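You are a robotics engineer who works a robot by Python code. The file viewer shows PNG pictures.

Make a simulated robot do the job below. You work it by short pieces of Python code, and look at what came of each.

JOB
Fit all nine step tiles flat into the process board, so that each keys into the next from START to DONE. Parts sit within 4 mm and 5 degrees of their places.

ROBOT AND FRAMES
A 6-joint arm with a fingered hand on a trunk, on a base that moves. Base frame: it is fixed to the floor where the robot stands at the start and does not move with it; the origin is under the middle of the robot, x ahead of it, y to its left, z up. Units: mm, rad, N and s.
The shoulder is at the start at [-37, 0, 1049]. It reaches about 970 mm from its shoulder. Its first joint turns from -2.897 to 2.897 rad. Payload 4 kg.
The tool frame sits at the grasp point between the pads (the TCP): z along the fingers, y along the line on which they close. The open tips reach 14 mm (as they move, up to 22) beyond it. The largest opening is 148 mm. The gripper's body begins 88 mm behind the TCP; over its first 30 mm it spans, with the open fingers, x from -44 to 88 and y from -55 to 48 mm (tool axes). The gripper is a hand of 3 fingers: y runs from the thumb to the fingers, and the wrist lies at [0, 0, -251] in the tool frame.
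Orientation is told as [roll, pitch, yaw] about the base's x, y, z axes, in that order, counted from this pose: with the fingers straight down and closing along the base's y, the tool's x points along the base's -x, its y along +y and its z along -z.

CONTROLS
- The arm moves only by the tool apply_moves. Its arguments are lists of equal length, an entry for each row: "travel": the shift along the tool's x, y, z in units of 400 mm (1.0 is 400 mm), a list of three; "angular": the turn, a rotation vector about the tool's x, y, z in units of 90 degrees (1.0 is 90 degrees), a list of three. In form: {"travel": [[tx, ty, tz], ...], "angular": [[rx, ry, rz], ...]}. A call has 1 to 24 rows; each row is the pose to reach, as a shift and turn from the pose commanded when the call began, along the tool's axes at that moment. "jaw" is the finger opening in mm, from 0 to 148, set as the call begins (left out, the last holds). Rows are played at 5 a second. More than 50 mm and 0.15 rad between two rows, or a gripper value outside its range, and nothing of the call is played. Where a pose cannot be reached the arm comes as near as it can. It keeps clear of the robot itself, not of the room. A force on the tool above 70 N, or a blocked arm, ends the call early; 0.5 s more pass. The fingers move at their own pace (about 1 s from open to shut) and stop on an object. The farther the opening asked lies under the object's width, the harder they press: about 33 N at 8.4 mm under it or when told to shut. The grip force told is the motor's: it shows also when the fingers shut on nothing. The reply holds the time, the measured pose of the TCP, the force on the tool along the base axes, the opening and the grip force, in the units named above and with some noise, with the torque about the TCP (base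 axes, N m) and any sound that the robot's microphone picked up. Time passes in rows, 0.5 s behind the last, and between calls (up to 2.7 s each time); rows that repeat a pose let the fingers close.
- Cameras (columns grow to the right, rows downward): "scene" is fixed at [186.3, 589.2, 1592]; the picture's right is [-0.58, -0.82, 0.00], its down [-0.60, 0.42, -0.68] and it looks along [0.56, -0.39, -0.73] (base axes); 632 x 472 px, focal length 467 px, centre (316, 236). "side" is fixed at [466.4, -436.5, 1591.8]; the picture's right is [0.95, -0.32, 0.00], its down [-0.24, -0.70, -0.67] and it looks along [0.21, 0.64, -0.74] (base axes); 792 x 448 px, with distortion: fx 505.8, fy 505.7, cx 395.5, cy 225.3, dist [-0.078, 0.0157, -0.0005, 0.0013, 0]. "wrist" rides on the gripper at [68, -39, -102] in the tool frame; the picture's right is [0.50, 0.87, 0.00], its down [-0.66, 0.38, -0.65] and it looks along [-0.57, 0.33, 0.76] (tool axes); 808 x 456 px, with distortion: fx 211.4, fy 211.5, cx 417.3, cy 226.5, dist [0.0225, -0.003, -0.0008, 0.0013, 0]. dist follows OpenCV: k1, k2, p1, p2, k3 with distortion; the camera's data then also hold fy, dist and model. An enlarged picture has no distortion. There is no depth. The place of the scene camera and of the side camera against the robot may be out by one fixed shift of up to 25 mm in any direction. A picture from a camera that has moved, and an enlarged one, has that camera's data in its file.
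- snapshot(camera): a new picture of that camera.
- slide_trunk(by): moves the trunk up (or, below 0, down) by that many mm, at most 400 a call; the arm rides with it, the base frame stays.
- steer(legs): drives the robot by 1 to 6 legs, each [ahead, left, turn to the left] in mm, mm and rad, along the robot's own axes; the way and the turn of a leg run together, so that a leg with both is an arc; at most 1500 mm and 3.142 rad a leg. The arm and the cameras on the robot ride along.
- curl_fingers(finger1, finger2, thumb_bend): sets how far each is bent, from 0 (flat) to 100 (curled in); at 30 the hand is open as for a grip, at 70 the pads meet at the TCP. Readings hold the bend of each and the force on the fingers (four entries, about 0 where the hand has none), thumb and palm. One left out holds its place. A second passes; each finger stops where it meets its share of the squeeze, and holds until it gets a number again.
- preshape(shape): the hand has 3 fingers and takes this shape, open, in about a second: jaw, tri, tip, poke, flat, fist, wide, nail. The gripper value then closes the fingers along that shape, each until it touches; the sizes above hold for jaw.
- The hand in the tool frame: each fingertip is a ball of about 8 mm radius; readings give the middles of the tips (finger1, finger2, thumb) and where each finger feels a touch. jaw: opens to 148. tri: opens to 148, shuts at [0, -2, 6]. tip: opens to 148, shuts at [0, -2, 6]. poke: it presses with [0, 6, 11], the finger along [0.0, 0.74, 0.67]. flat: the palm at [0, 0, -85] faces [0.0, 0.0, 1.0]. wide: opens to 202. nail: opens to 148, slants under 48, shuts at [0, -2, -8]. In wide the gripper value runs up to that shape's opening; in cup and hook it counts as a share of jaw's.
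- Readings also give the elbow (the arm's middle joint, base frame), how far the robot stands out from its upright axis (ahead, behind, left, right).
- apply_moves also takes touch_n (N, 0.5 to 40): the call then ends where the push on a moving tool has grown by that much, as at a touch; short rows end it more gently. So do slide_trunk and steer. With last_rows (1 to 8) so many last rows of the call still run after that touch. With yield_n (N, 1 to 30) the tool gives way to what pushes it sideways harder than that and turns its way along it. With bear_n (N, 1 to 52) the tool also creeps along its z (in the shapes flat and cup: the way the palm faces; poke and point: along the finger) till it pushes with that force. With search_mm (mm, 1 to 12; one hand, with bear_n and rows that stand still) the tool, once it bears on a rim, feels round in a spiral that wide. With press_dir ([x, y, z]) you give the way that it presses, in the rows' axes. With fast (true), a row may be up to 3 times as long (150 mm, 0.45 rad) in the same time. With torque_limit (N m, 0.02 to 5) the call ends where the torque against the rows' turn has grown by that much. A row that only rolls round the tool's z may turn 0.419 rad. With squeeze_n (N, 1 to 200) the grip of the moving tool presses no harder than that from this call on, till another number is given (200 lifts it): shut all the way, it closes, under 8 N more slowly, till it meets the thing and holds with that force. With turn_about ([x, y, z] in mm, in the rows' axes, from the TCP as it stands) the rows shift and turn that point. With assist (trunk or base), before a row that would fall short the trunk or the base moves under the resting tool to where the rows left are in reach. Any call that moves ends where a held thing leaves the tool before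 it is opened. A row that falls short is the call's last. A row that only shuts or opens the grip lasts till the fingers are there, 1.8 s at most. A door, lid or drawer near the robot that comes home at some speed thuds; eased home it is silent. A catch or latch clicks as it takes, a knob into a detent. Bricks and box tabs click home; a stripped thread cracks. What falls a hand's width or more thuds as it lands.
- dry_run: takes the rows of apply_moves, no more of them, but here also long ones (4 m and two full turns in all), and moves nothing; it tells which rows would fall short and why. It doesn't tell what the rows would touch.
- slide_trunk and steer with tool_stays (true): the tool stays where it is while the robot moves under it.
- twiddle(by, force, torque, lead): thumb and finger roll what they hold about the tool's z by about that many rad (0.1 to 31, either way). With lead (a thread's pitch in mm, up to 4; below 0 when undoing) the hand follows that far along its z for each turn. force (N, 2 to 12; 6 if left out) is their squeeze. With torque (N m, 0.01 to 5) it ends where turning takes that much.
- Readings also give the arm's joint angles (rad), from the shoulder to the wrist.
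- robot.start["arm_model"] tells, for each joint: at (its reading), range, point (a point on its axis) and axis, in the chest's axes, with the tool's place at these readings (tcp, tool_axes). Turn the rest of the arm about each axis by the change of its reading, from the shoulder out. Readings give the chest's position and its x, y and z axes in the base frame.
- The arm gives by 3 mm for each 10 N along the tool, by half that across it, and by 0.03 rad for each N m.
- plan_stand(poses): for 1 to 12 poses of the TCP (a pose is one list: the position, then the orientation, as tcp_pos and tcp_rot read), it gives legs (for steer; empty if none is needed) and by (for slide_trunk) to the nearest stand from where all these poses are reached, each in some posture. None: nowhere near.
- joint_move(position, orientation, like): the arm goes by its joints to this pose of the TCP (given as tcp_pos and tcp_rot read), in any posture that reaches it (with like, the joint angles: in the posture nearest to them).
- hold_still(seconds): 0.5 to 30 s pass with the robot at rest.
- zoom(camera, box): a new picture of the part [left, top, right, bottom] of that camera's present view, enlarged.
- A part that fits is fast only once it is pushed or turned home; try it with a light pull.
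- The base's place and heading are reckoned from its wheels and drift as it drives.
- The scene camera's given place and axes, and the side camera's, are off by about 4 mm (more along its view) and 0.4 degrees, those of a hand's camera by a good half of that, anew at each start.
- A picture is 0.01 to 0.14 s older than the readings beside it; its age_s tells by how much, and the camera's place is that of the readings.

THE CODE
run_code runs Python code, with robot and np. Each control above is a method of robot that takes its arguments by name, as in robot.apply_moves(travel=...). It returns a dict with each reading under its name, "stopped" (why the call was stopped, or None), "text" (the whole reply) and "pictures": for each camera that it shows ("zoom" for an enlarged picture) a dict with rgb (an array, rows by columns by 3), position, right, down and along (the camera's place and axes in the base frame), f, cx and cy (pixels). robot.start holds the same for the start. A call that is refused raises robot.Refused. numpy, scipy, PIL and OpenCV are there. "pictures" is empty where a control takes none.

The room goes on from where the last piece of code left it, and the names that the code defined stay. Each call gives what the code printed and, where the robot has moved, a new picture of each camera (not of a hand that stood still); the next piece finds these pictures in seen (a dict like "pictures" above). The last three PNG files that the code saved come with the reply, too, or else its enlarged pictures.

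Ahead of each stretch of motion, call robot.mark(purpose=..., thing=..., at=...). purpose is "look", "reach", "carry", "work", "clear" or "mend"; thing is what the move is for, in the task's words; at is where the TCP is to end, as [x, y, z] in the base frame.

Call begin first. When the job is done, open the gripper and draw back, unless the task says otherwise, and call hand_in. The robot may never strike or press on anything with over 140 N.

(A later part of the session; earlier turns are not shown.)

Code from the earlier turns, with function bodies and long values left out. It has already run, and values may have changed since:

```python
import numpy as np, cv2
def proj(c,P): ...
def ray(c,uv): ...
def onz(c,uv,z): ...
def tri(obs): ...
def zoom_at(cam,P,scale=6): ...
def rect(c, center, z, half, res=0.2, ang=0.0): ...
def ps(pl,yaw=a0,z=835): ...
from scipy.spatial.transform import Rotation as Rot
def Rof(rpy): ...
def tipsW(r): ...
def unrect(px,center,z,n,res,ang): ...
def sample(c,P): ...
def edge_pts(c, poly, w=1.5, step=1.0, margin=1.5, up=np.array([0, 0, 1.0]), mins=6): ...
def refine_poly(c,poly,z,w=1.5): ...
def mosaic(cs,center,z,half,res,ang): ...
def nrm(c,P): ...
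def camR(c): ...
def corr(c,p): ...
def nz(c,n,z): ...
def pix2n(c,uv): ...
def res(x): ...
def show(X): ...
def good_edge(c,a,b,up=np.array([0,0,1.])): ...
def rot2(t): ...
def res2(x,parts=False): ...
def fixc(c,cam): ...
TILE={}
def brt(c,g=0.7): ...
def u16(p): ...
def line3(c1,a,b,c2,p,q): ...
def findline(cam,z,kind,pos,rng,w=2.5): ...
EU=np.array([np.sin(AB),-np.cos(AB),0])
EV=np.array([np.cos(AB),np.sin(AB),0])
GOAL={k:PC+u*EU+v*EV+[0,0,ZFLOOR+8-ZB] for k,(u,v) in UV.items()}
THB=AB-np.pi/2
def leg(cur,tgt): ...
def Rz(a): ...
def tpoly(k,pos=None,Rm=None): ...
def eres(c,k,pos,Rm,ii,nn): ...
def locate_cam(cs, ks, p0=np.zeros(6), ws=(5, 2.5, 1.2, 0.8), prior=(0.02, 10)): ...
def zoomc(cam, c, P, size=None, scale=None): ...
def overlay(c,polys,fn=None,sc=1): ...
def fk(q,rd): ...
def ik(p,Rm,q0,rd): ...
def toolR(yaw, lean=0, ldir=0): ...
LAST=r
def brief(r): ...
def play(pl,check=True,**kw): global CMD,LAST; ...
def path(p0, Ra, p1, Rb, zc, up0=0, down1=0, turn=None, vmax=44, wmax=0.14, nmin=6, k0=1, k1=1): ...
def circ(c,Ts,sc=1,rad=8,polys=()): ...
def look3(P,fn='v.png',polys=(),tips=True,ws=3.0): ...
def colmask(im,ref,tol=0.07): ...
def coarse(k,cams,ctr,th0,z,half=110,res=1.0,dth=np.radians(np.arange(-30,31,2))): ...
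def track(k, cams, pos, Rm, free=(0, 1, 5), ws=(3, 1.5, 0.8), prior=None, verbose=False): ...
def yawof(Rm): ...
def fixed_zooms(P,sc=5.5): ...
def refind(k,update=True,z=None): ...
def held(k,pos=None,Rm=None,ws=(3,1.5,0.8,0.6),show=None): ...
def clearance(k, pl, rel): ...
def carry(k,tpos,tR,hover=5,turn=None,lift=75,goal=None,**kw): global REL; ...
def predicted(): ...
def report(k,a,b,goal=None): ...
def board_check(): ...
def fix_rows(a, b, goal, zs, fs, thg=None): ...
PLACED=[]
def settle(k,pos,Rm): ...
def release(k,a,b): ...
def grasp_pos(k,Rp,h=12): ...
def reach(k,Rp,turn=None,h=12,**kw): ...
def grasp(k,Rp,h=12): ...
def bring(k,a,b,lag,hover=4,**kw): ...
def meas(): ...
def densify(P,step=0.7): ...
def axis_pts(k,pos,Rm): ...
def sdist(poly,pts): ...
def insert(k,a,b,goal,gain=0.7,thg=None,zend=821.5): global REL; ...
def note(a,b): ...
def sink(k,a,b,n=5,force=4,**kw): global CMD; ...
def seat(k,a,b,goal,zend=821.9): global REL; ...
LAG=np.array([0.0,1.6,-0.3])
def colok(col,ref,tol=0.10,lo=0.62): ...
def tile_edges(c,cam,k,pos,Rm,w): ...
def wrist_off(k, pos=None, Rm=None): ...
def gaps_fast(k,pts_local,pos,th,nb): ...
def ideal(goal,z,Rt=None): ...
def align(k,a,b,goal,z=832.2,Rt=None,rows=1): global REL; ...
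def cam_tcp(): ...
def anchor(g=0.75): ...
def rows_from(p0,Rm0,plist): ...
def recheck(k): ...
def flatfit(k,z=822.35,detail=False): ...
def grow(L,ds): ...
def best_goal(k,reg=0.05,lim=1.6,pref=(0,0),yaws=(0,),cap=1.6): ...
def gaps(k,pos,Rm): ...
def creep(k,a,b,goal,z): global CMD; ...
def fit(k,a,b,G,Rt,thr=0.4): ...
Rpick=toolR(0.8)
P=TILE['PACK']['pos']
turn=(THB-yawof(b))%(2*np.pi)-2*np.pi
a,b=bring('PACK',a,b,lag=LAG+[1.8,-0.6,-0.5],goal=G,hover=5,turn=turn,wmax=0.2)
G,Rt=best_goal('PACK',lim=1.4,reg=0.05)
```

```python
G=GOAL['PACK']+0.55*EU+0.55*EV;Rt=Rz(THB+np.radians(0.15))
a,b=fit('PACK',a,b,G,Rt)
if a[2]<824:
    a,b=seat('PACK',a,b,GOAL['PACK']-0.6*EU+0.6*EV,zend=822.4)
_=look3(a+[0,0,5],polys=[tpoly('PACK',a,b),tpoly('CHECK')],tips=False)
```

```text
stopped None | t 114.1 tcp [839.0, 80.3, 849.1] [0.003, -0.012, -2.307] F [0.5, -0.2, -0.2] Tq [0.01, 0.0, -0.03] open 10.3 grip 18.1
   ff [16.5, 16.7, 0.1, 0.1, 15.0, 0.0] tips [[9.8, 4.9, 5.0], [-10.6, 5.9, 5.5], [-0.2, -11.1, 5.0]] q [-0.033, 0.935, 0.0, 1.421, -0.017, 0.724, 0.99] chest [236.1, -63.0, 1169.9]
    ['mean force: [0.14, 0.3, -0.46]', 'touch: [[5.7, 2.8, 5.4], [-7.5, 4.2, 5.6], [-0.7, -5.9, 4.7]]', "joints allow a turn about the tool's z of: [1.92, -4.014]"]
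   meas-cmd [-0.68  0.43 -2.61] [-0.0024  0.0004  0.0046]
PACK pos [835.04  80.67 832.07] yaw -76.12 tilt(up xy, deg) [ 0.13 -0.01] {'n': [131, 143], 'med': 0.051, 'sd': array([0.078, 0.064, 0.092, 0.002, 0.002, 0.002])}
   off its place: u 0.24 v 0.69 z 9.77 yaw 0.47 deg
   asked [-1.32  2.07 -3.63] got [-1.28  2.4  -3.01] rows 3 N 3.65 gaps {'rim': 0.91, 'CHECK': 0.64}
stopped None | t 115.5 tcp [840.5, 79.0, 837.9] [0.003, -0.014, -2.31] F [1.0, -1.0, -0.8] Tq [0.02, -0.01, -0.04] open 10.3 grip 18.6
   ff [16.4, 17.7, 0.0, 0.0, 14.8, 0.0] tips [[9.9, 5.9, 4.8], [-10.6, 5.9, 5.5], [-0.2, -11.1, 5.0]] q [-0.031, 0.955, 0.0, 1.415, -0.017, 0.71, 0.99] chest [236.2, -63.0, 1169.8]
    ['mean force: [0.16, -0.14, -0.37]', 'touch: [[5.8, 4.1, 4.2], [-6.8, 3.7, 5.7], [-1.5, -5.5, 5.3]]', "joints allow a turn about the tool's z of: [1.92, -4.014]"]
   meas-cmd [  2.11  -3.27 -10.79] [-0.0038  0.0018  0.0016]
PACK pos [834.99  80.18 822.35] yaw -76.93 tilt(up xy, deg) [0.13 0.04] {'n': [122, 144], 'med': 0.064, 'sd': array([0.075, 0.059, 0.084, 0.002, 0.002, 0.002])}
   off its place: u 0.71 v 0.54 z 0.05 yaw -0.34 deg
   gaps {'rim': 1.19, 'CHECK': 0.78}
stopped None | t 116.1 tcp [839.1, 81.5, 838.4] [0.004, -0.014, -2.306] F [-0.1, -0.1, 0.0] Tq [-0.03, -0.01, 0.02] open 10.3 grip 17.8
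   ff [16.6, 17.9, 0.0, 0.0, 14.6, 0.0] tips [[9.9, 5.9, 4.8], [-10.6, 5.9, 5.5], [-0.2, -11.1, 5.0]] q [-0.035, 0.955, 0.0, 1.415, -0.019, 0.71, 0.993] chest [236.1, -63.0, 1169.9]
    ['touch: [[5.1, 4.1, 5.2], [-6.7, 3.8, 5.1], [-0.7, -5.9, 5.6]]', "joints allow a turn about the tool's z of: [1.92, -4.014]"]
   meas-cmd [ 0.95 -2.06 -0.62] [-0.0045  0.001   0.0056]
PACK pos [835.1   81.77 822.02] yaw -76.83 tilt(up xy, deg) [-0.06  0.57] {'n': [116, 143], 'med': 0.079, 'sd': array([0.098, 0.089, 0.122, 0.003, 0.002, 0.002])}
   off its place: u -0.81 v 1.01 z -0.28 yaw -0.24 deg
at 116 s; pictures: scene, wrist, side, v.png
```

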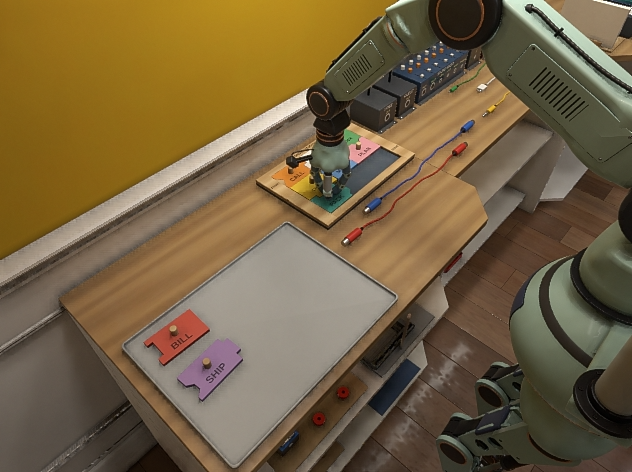

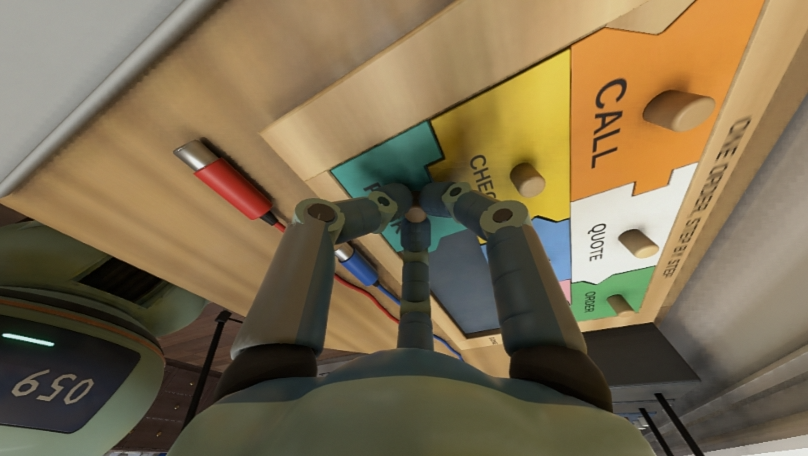

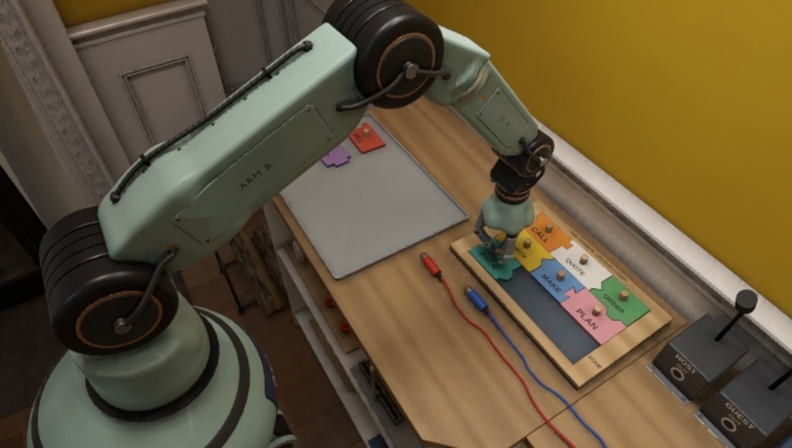

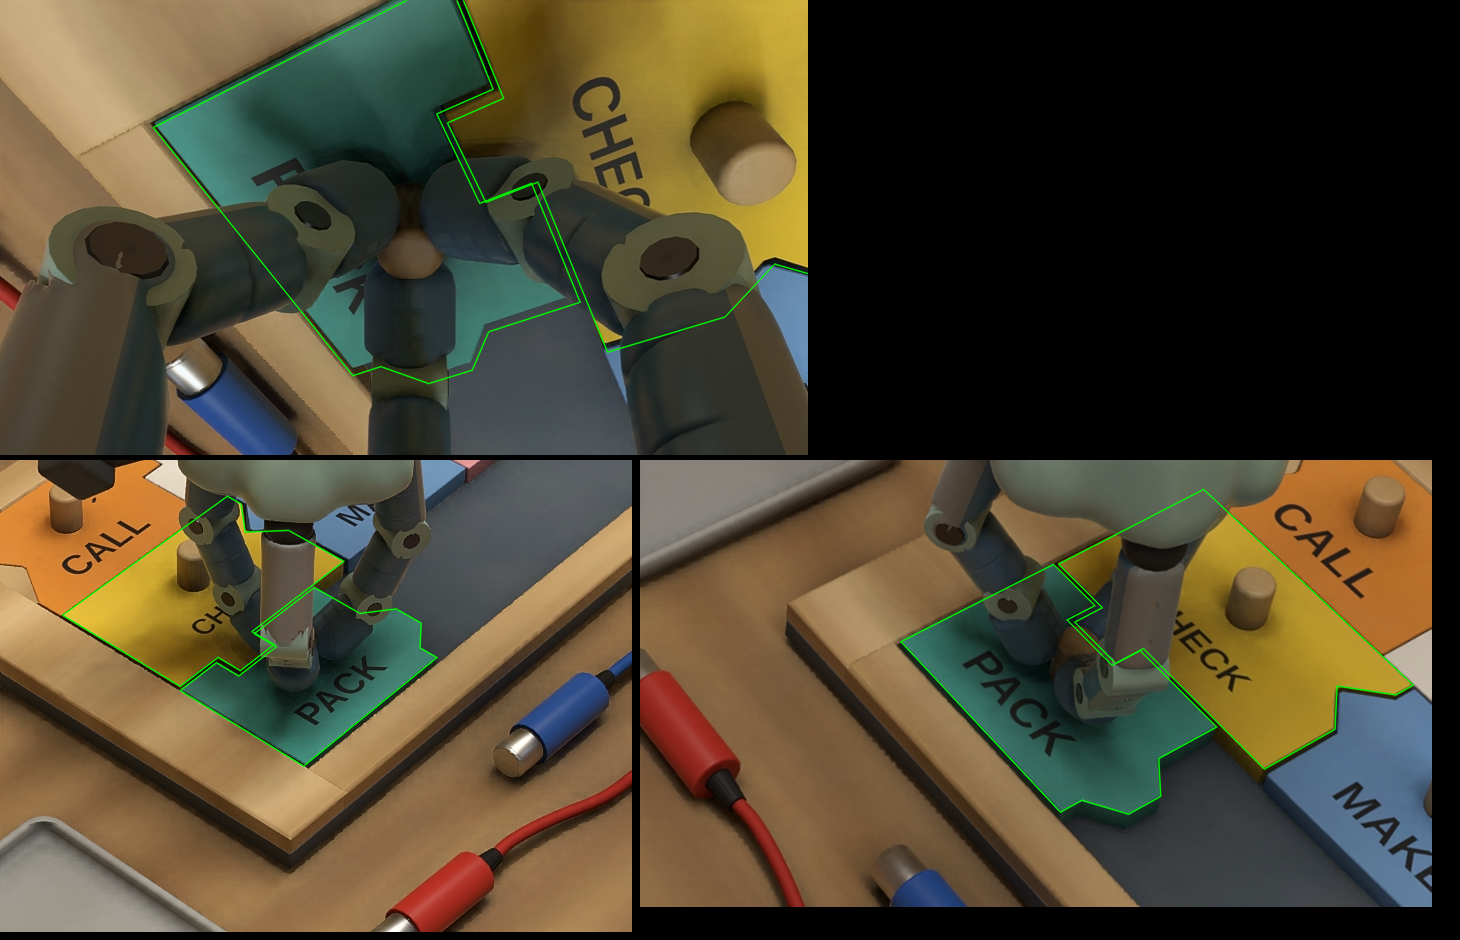

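```python
release('PACK',a,b);qa,qb=a,b;anchor()
assert recheck('SHIP')
OFFP=np.array([1.3,0,0])
Rpick=toolR(-2.0)
print(ik(grasp_pos('SHIP',Rpick),Rpick,LAST['joint angles'],LAST))
r=reach('SHIP',Rpick,h=11.7)
for k in PLACED: flatfit(k)
ok=recheck('SHIP');wrist_off('SHIP')
P=TILE['SHIP']['pos'];_=look3(P+[0,0,15],polys=[tpoly('SHIP')])
```

```text
stopped None | t 118.3 tcp [837.2, 80.3, 861.8] [0.002, -0.012, -2.311] F [-0.3, -0.2, 0.0] Tq [0.01, 0.01, -0.01] open 33.6 grip 0.1
   ff [0.0, 0.0, 0.0, 0.1, 0.0, 0.0] tips [[21.7, 13.1, 5.6], [-21.9, 13.2, 5.9], [0.4, -25.3, 5.7]] q [-0.035, 0.913, 0.0, 1.428, -0.017, 0.74, 0.991] chest [236.0, -63.0, 1169.9]
    ["joints allow a turn about the tool's z of: [1.92, -4.014]"]
   meas-cmd [-0.95 -3.26  0.78] [-0.0017  0.0012  0.0006]
   anchor [-0.27 -0.12 -0.05]
SHIP recheck [-0.03 -0.05  0.  ] 0.06 {'n': [196, 139], 'med': 0.135, 'sd': array([0.058, 0.072, 0.002])} OK
(array([-0.8184,  1.1848,  0.    ,  0.9689, -0.0636,  0.9406,  1.4909]), np.float64(4.394167778123609e-12))
15 rows, top 891.0
stopped None | t 121.8 tcp [609.6, 514.1, 855.0] [0.004, -0.005, -1.999] F [0.6, 0.2, 0.0] Tq [-0.02, 0.02, 0.0] open 33.6 grip 0.2
   ff [0.0, 0.0, 0.0, 0.0, 0.0, 0.0] tips [[21.7, 13.1, 5.6], [-21.9, 13.2, 5.9], [0.4, -25.3, 5.7]] q [-0.82, 1.145, 0.0, 0.983, -0.066, 0.97, 1.491] chest [236.1, -63.1, 1169.9]
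    ["joints allow a turn about the tool's z of: [1.396, -4.363]"]
   meas-cmd [ 1.04 -1.5   1.06] [-0.0062 -0.0016  0.001 ]
CALL flat fit {'n': [194], 'med': 0.07, 'sd': array([0.057, 0.084, 0.002])}   off its place: u -0.15 v 0.19 z 0.05 yaw 0.08 deg
QUOTE flat fit {'n': [44, 232], 'med': 0.035, 'sd': array([0.042, 0.055, 0.001])}   off its place: u -1.06 v 0.78 z 0.05 yaw 0.13 deg
ORDER flat fit {'n': [138], 'med': 0.198, 'sd': array([0.087, 0.166, 0.002])}   off its place: u -1.45 v 0.22 z 0.05 yaw 1.03 deg
PLAN flat fit {'n': [196], 'med': 0.052, 'sd': array([0.055, 0.064, 0.002])}   off its place: u 0.81 v 0.47 z 0.05 yaw 0.28 deg
MAKE flat fit {'n': [169], 'med': 0.094, 'sd': array([0.075, 0.083, 0.003])}   off its place: u 1.71 v 1.53 z 0.05 yaw 0.21 deg
CHECK flat fit {'n': [221], 'med': 0.038, 'sd': array([0.046, 0.058, 0.001])}   off its place: u 0.08 v 1.17 z 0.05 yaw -0.08 deg
PACK flat fit {'n': [16, 191], 'med': 0.064, 'sd': array([0.052, 0.081, 0.002])}   off its place: u -0.56 v 0.75 z 0.05 yaw 0.04 deg
SHIP recheck [ 0.06 -0.06  0.  ] 0.01 {'n': [127, 159], 'med': 0.061, 'sd': array([0.046, 0.072, 0.001])} OK
   wrist says offset [ 0.76  0.25 -3.78] knob base in tool [ 1.95 -1.06 43.77] {'n': [94], 'med': 0.052, 'sd': array([0.089, 0.364, 0.328, 0.002])}
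at 122 s; pictures: scene, wrist, side, v.png
```

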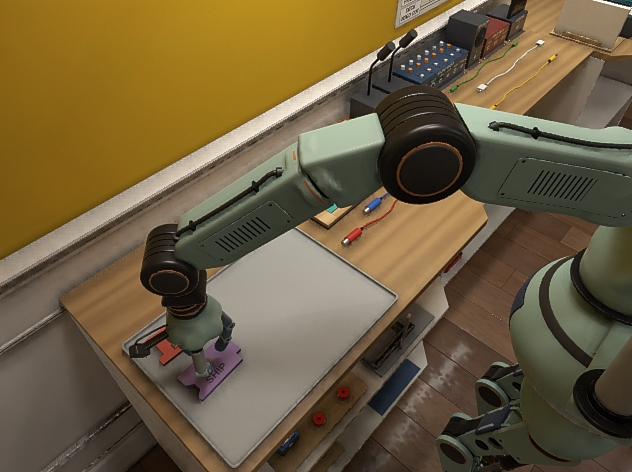

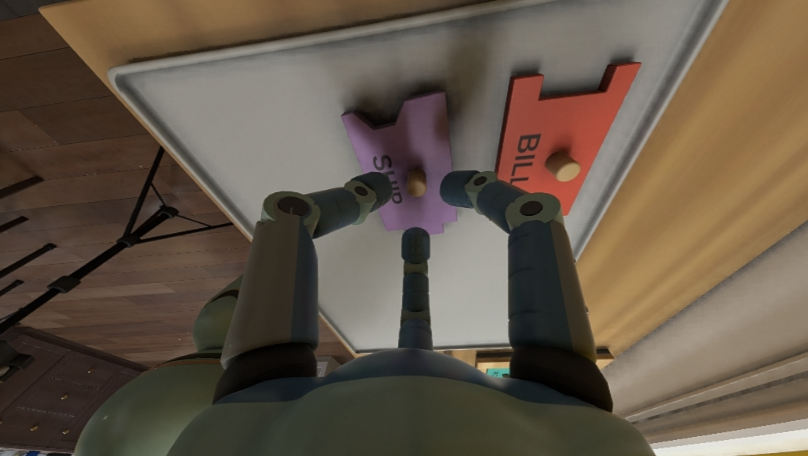

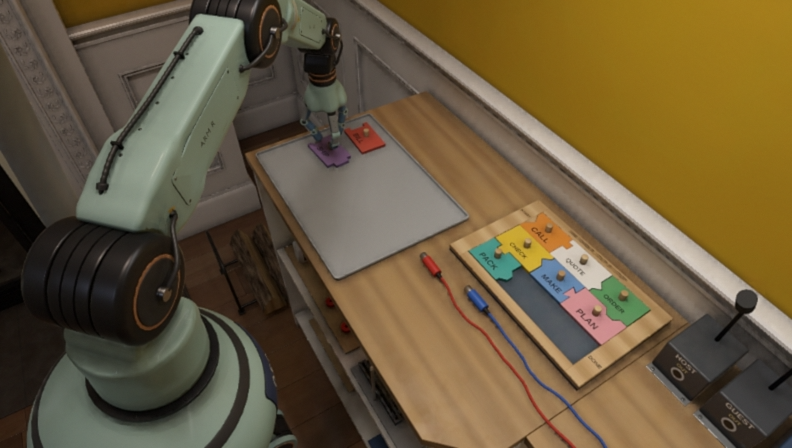

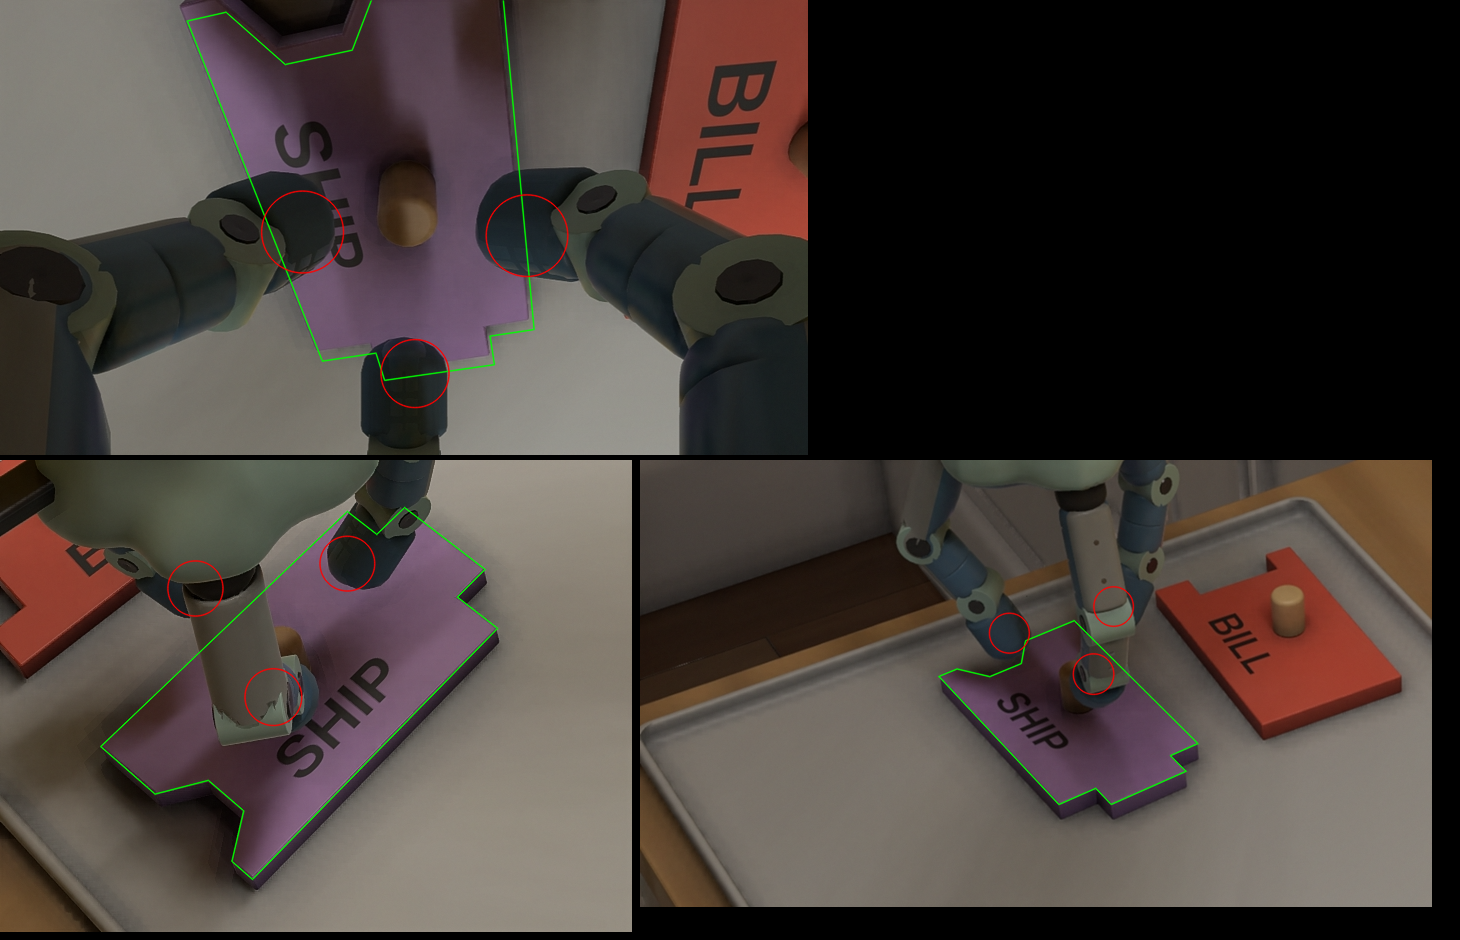

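```python
anchor()
G,Rt=best_goal('SHIP',lim=1.4,reg=0.1,cap=1.5,pref=(0,0.6))
a,b=grasp('SHIP',Rpick,h=11.0)
HIST=[]
a,b=bring('SHIP',a,b,lag=LAG+[2.0,-1.5,0],goal=G,hover=5,vmax=48);note(a,b)
board_check()
flatfit('PACK');flatfit('MAKE');flatfit('CHECK')
G,Rt=best_goal('SHIP',lim=1.4,reg=0.1,cap=1.5,pref=(0,0.6));print(gaps('SHIP',a,b))
_=look3(a+[0,0,5],polys=[tpoly('SHIP',a,b),tpoly('PACK'),tpoly('MAKE')],tips=False)
```

```text
anchor [0.21 0.19 0.39]
SHIP best goal u 0.6 v 0.6 yaw 0.00 gap 1.48
stopped None | t 122.9 tcp [610.1, 515.4, 830.2] [0.002, -0.006, -1.998] F [0.4, -1.0, 0.6] Tq [-0.02, 0.0, -0.02] open 33.6 grip 0.2
   ff [0.0, 0.1, 0.0, 0.1, 0.0, 0.0] tips [[21.7, 13.1, 5.6], [-21.9, 13.2, 5.9], [0.4, -25.3, 5.7]] q [-0.819, 1.194, 0.0, 0.955, -0.068, 0.951, 1.492] chest [236.1, -63.0, 1169.8]
    ["joints allow a turn about the tool's z of: [1.396, -4.363]"]
   meas-cmd [ 1.48 -1.74 -0.74] [-0.0063  0.0007  0.002 ]
   tips over tile [[23.3, 14.0, 10.3], [5.3, -25.7, 10.2], [-20.5, 10.5, 10.2]]
stopped None | t 124.6 tcp [610.2, 515.4, 830.4] [0.004, -0.003, -1.997] F [-0.6, -0.5, 0.9] Tq [-0.03, -0.02, 0.0] open 8.6 grip 12.0
   ff [12.4, 11.0, 0.0, 0.0, 12.4, 0.1] tips [[11.1, 7.6, 5.4], [-9.8, 5.7, 5.9], [-0.4, -12.3, 5.7]] q [-0.819, 1.194, 0.0, 0.956, -0.068, 0.949, 1.492] chest [236.1, -63.0, 1169.8]
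    ['mean force: [0.19, 0.02, 0.15]', 'touch: [[7.7, 3.6, 5.6], [-4.6, 2.9, 6.3], [2.0, -6.9, 5.6]]', "joints allow a turn about the tool's z of: [1.396, -4.363]"]
   meas-cmd [ 1.58 -1.74 -0.54] [-0.0044 -0.0024  0.003 ]
SHIP pos [607.25 514.42 814.74] yaw -74.27 tilt(up xy, deg) [0.58 0.55] {'n': [84, 162], 'med': 0.058, 'sd': array([0.087, 0.109, 0.127, 0.002, 0.003, 0.002])}
   tips - knob [ 3.4  1.1 10. ]
17 rows; clearance (np.float64(17.7), 'PACK') top 900.0
stopped None | t 128.4 tcp [860.9, -10.2, 852.0] [0.008, 0.014, -2.041] F [0.4, 0.4, -0.7] Tq [-0.04, -0.03, -0.01] open 8.0 grip 12.3
   ff [13.4, 10.2, 0.0, 0.0, 13.7, 0.0] tips [[10.8, 6.4, 6.3], [-9.3, 5.2, 6.0], [-0.5, -12.9, 6.6]] q [0.131, 0.934, 0.0, 1.415, 0.028, 0.71, 0.524] chest [236.2, -63.0, 1169.9]
    ['touch: [[6.9, 2.9, 5.4], [-5.1, 1.6, 5.9], [0.8, -8.3, 6.0]]', "joints allow a turn about the tool's z of: [2.443, -3.491]"]
   meas-cmd [ 1.41 -2.7  -0.2 ] [-0.0002 -0.0029 -0.0006]
SHIP pos [856.44  -7.47 836.37] yaw -76.68 tilt(up xy, deg) [-0.9   0.55] {'n': [159, 173], 'med': 0.059, 'sd': array([0.083, 0.061, 0.103, 0.002, 0.002, 0.002])}
   off its place: u -0.45 v 1.07 z 14.07 yaw -0.09 deg
   pred-actual [ 1.79 -2.56 -0.37]
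board shift u,v: [(0.03, 0.03), (-0.01, 0.01), (-0.0, 0.12), (-0.02, 0.04), (0.02, 0.0)]
PACK flat fit {'n': [154, 133], 'med': 0.054, 'sd': array([0.04 , 0.071, 0.001])}   off its place: u -0.55 v 0.74 z 0.05 yaw 0.04 deg
MAKE flat fit {'n': [74, 96], 'med': 0.073, 'sd': array([0.062, 0.083, 0.002])}   off its place: u 1.70 v 1.59 z 0.05 yaw 0.36 deg
CHECK flat fit {'n': [208, 89], 'med': 0.053, 'sd': array([0.047, 0.061, 0.001])}   off its place: u 0.04 v 1.19 z 0.05 yaw -0.06 deg
SHIP best goal u 0.8 v 0.6 yaw 0.00 gap 1.55
{'rim': 2.09, 'MAKE': 1.06, 'CHECK': 0.92, 'PACK': 0.35}
at 128 s; pictures: scene, wrist, side, v.png
```

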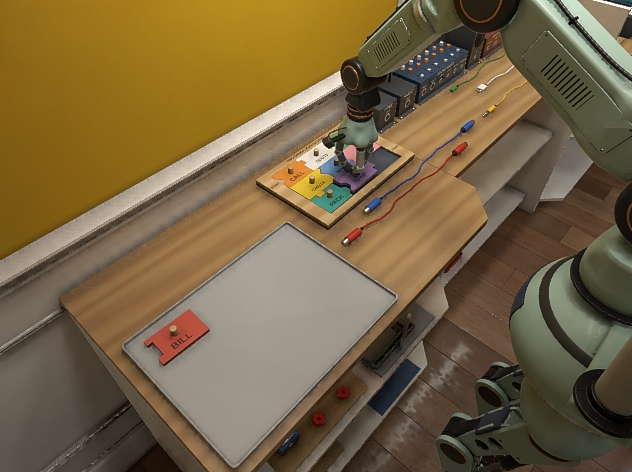

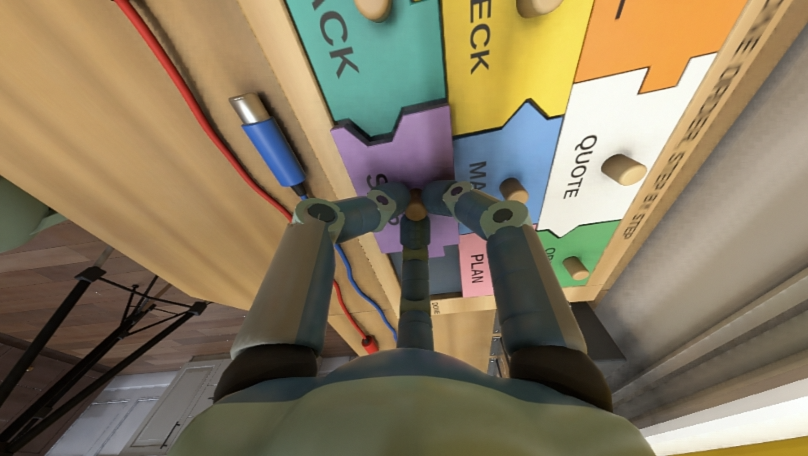

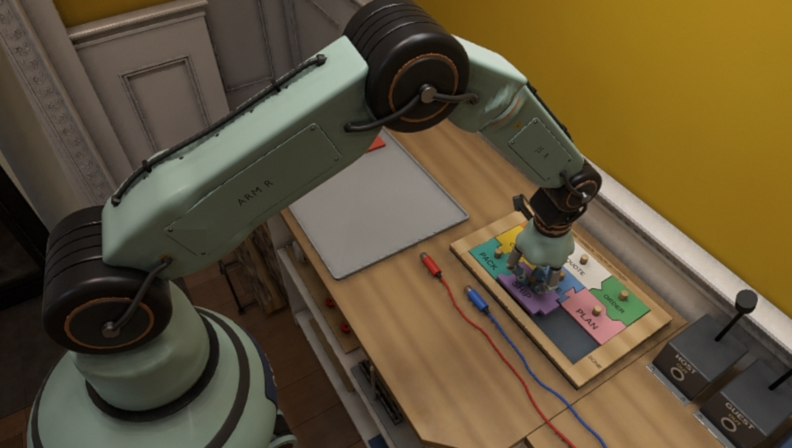

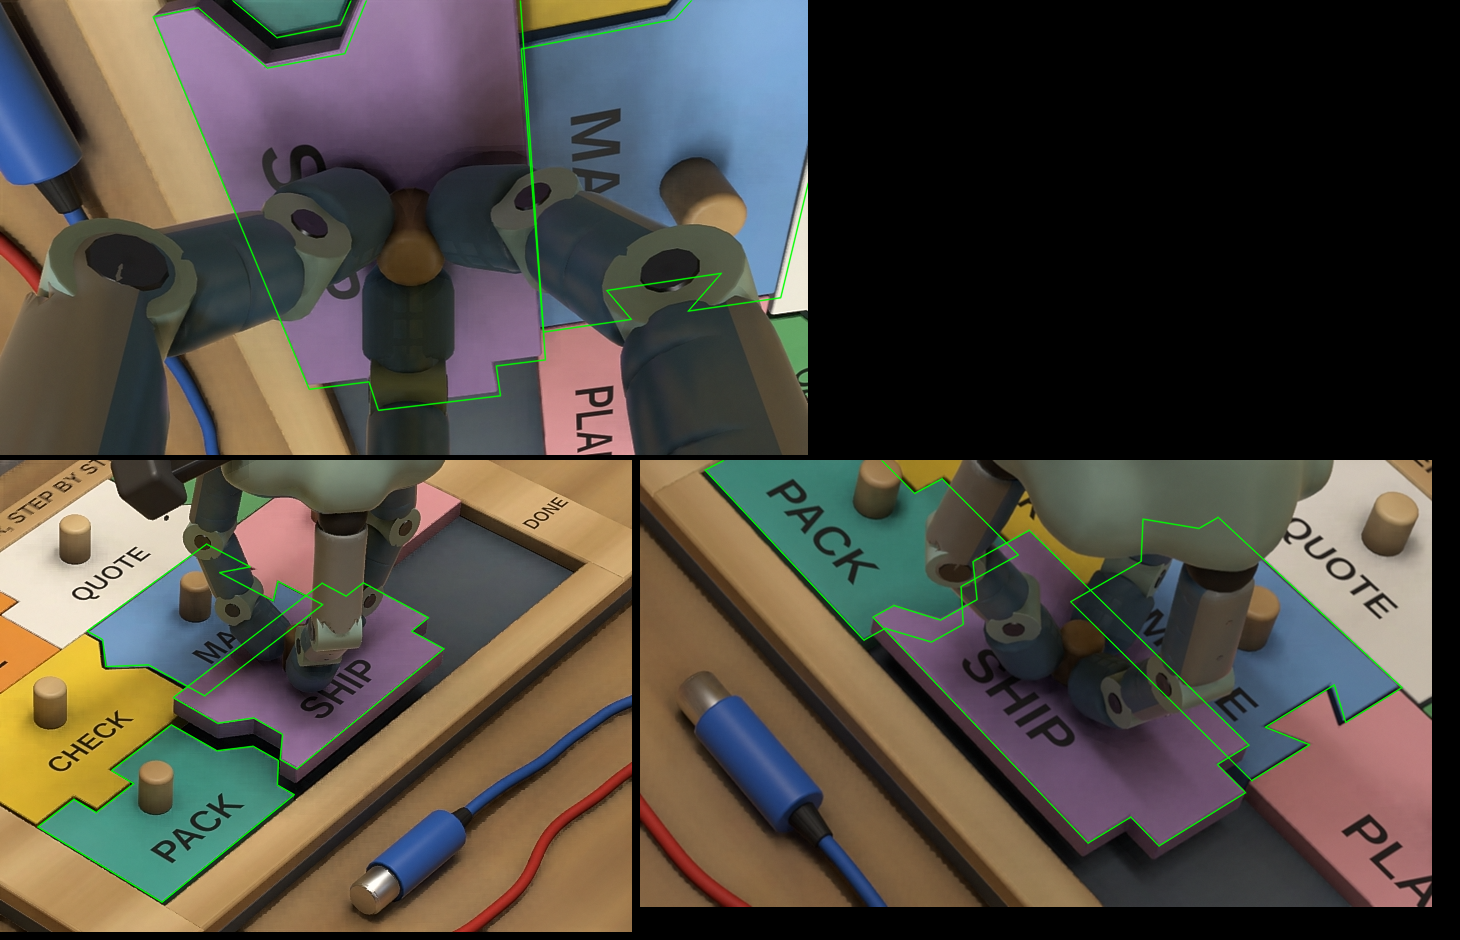

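```python
Rt=Rot.from_rotvec(Rot.from_matrix(b@Rz(yawof(b)).T).as_rotvec()).as_matrix()@Rz(THB)
a,b=fit('SHIP',a,b,GOAL['SHIP']+0.5*EU+0.5*EV,Rt)
if a[2]<824:
    a,b=seat('SHIP',a,b,GOAL['SHIP']-1.2*EU+0.3*EV,zend=822.4)
_=look3(a+[0,0,5],polys=[tpoly('SHIP',a,b),tpoly('PACK')],tips=False)
```

```text
stopped None | t 129.5 tcp [859.6, -10.8, 849.5] [0.008, 0.014, -2.041] F [0.1, -0.5, -0.4] Tq [0.01, -0.02, 0.01] open 8.0 grip 12.8
   ff [13.4, 10.2, 0.0, 0.0, 13.8, 0.0] tips [[10.8, 6.4, 6.3], [-9.3, 5.2, 6.0], [-0.5, -12.9, 6.6]] q [0.133, 0.937, 0.0, 1.417, 0.028, 0.703, 0.524] chest [236.1, -63.0, 1169.9]
    ['mean force: [-0.02, -0.32, -0.38]', 'touch: [[6.6, 3.4, 6.0], [-5.3, 2.4, 5.8], [-0.1, -8.4, 6.4]]', "joints allow a turn about the tool's z of: [2.443, -3.491]"]
   meas-cmd [ 0.11 -3.3  -2.7 ] [-0.0002 -0.0029 -0.0006]
SHIP pos [855.96  -8.06 833.28] yaw -76.74 tilt(up xy, deg) [-1.02  0.61] {'n': [158, 174], 'med': 0.051, 'sd': array([0.094, 0.065, 0.118, 0.002, 0.003, 0.002])}
   off its place: u 0.01 v 0.46 z 10.98 yaw -0.15 deg
   asked [-0.46 -0.98 -3.92] got [-0.48 -0.59 -3.09] rows 3 N 3.39 gaps {'rim': 1.45, 'PLAN': 3.78, 'MAKE': 1.63, 'CHECK': 1.46, 'PACK': 1.05}
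stopped None | t 131.0 tcp [860.6, -11.5, 838.2] [0.008, 0.014, -2.041] F [0.7, 0.4, -0.8] Tq [0.03, 0.01, 0.01] open 8.0 grip 12.5
   ff [13.8, 9.7, 0.1, 0.0, 14.1, 0.0] tips [[10.8, 6.4, 6.3], [-9.3, 5.2, 6.0], [-0.5, -12.9, 6.6]] q [0.133, 0.96, 0.0, 1.41, 0.028, 0.689, 0.522] chest [236.2, -63.0, 1169.9]
    ['mean force: [0.21, 0.15, -0.47]', 'touch: [[7.1, 3.1, 5.4], [-4.8, 2.3, 5.9], [1.3, -7.6, 5.5]]', "joints allow a turn about the tool's z of: [2.443, -3.491]"]
   meas-cmd [  1.59  -3.41 -10.91] [-0.0002 -0.0029 -0.0006]
SHIP pos [856.2   -7.79 822.57] yaw -75.68 tilt(up xy, deg) [-0.48  0.11] {'n': [161, 172], 'med': 0.057, 'sd': array([0.075, 0.057, 0.094, 0.002, 0.002, 0.001])}
   off its place: u -0.20 v 0.76 z 0.27 yaw 0.90 deg
   gaps {'rim': 1.05, 'MAKE': 1.16, 'CHECK': 1.8, 'PACK': 0.79}
stopped None | t 131.7 tcp [858.9, -10.5, 838.3] [0.008, 0.014, -2.041] F [0.5, -0.5, -0.1] Tq [-0.04, 0.0, 0.02] open 7.9 grip 13.2
   ff [13.8, 9.4, 0.0, 0.1, 13.8, 0.0] tips [[10.8, 6.4, 6.3], [-9.3, 5.2, 6.0], [-0.5, -12.9, 6.6]] q [0.131, 0.956, 0.0, 1.415, 0.028, 0.686, 0.524] chest [236.1, -63.1, 1169.9]
    ['touch: [[7.0, 3.3, 6.3], [-5.1, 2.1, 5.5], [0.3, -8.4, 5.7]]', "joints allow a turn about the tool's z of: [2.443, -3.491]"]
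   meas-cmd [ 0.57 -3.28  0.06] [-0.0002 -0.0029 -0.0006]
SHIP pos [855.31  -7.14 822.42] yaw -76.34 tilt(up xy, deg) [-0.53  0.27] {'n': [160, 173], 'med': 0.057, 'sd': array([0.078, 0.061, 0.1  , 0.002, 0.002, 0.002])}
   off its place: u -1.04 v 0.04 z 0.12 yaw 0.25 deg
at 132 s; pictures: scene, wrist, side, v.png
```

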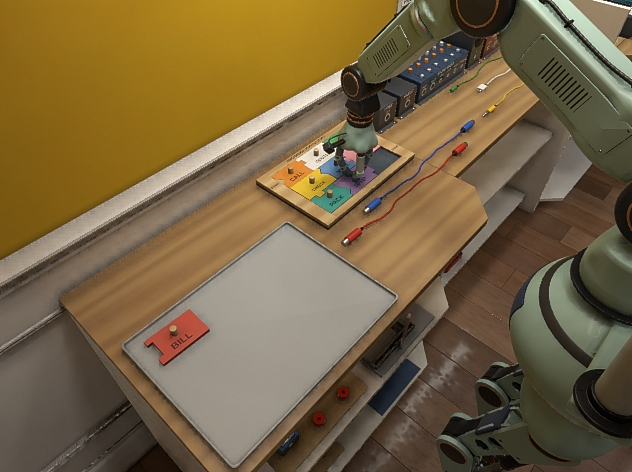

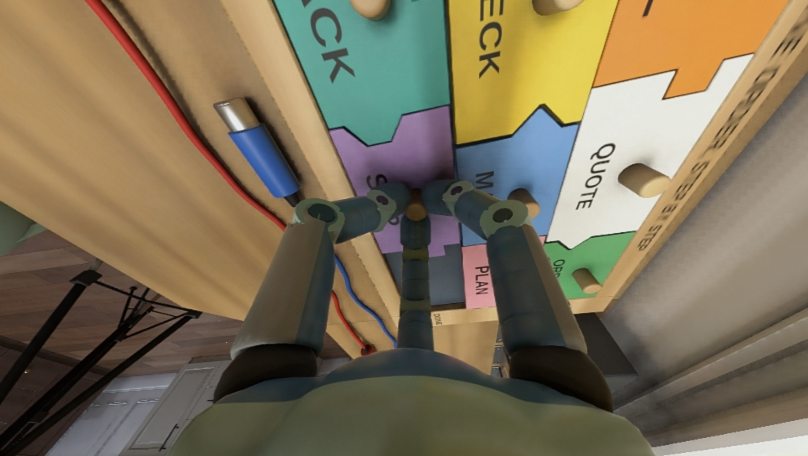

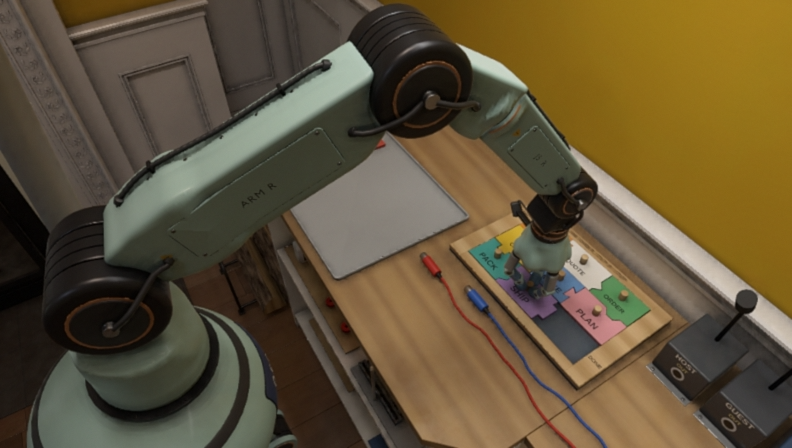

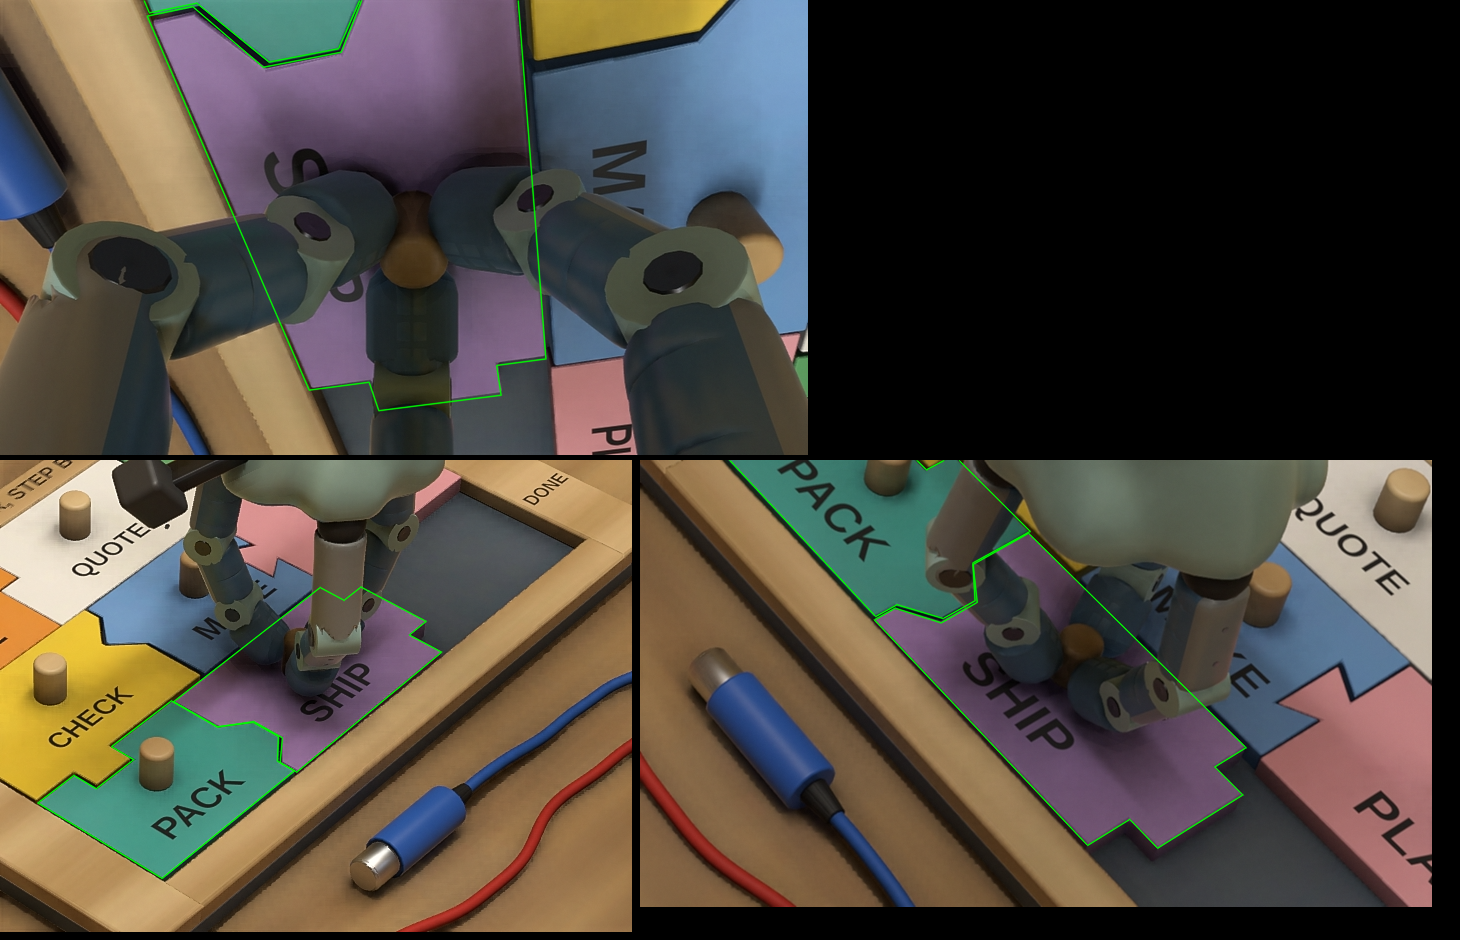

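```python
OFFP=np.array([2.0,0.3,-0.5])
for ln in (5,5.5,6,6.5,7):
    Rp=toolR(-1.68,np.radians(ln),np.radians(234));q,e=ik(grasp_pos('BILL',Rp,12),Rp,LAST['joint angles'],LAST);print(ln,q.round(2),round(e,2))
    if q[3]>0.48 and e<0.01: break
Rpick=Rp
release('SHIP',a,b);qa,qb=a,b;anchor()
assert recheck('BILL')
r=reach('BILL',Rpick,h=12,vmax=48)
for k in ('PLAN','MAKE','SHIP'): flatfit(k)
ok=recheck('BILL');wrist_off('BILL')
P=TILE['BILL']['pos'];_=look3(P+[0,0,15],polys=[tpoly('BILL')])
```

```text
5 [-0.72  1.45  0.    0.4  -0.05  1.16  1.05] 0.0
5.5 [-0.72  1.42  0.    0.45 -0.05  1.12  1.05] 0.0
6 [-0.72  1.4   0.    0.5  -0.05  1.09  1.06] 0.0
stopped None | t 134.2 tcp [856.9, -10.4, 860.1] [0.008, 0.014, -2.041] F [0.1, 0.4, -0.2] Tq [0.0, 0.01, -0.03] open 35.3 grip 0.1
   ff [0.1, 0.1, 0.1, 0.0, 0.0, 0.1] tips [[21.1, 11.9, 5.7], [-21.5, 13.5, 5.7], [0.2, -25.5, 6.6]] q [0.131, 0.915, 0.0, 1.429, 0.028, 0.714, 0.525] chest [236.1, -63.0, 1169.8]
    ["joints allow a turn about the tool's z of: [2.443, -3.491]"]
   meas-cmd [-1.43 -3.18 -0.14] [-0.0002 -0.0029 -0.0006]
   anchor [-0.25 -0.45 -0.42]
BILL recheck [-0.01 -0.    0.  ] -0.04 {'n': [188, 79], 'med': 0.044, 'sd': array([0.039, 0.061, 0.001])} OK
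16 rows, top 890.0
stopped None | t 137.8 tcp [704.2, 533.3, 854.0] [0.052, 0.089, -1.678] F [-0.3, -0.3, -0.7] Tq [-0.02, -0.02, 0.03] open 35.3 grip 0.2
   ff [0.0, 0.0, 0.1, 0.0, 0.0, 0.0] tips [[21.1, 11.9, 5.7], [-21.5, 13.5, 5.7], [0.2, -25.5, 6.6]] q [-0.723, 1.339, 0.0, 0.565, -0.051, 1.08, 1.054] chest [236.2, -63.0, 1169.8]
    ["joints allow a turn about the tool's z of: [1.92, -4.014]"]
   meas-cmd [ 0.04 -2.69  0.34] [-0.0019  0.0003 -0.0004]
PLAN flat fit {'n': [20, 196], 'med': 0.054, 'sd': array([0.053, 0.061, 0.001])}   off its place: u 0.81 v 0.48 z 0.05 yaw 0.28 deg
MAKE flat fit {'n': [176], 'med': 0.106, 'sd': array([0.08 , 0.083, 0.003])}   off its place: u 1.71 v 1.51 z 0.05 yaw 0.21 deg
SHIP flat fit {'n': [213], 'med': 0.087, 'sd': array([0.061, 0.076, 0.002])}   off its place: u -1.17 v -0.08 z 0.05 yaw 0.27 deg
BILL recheck [-0.04 -0.03  0.  ] 0.1 {'n': [133, 145], 'med': 0.074, 'sd': array([0.043, 0.08 , 0.001])} OK
   wrist says offset [ 2.19  2.54 -0.58] knob base in tool [ 1.05 -1.76 40.52] {'n': [117], 'med': 0.024, 'sd': array([0.108, 0.211, 0.266, 0.002])}
at 138 s; pictures: scene, wrist, side, v.png
```

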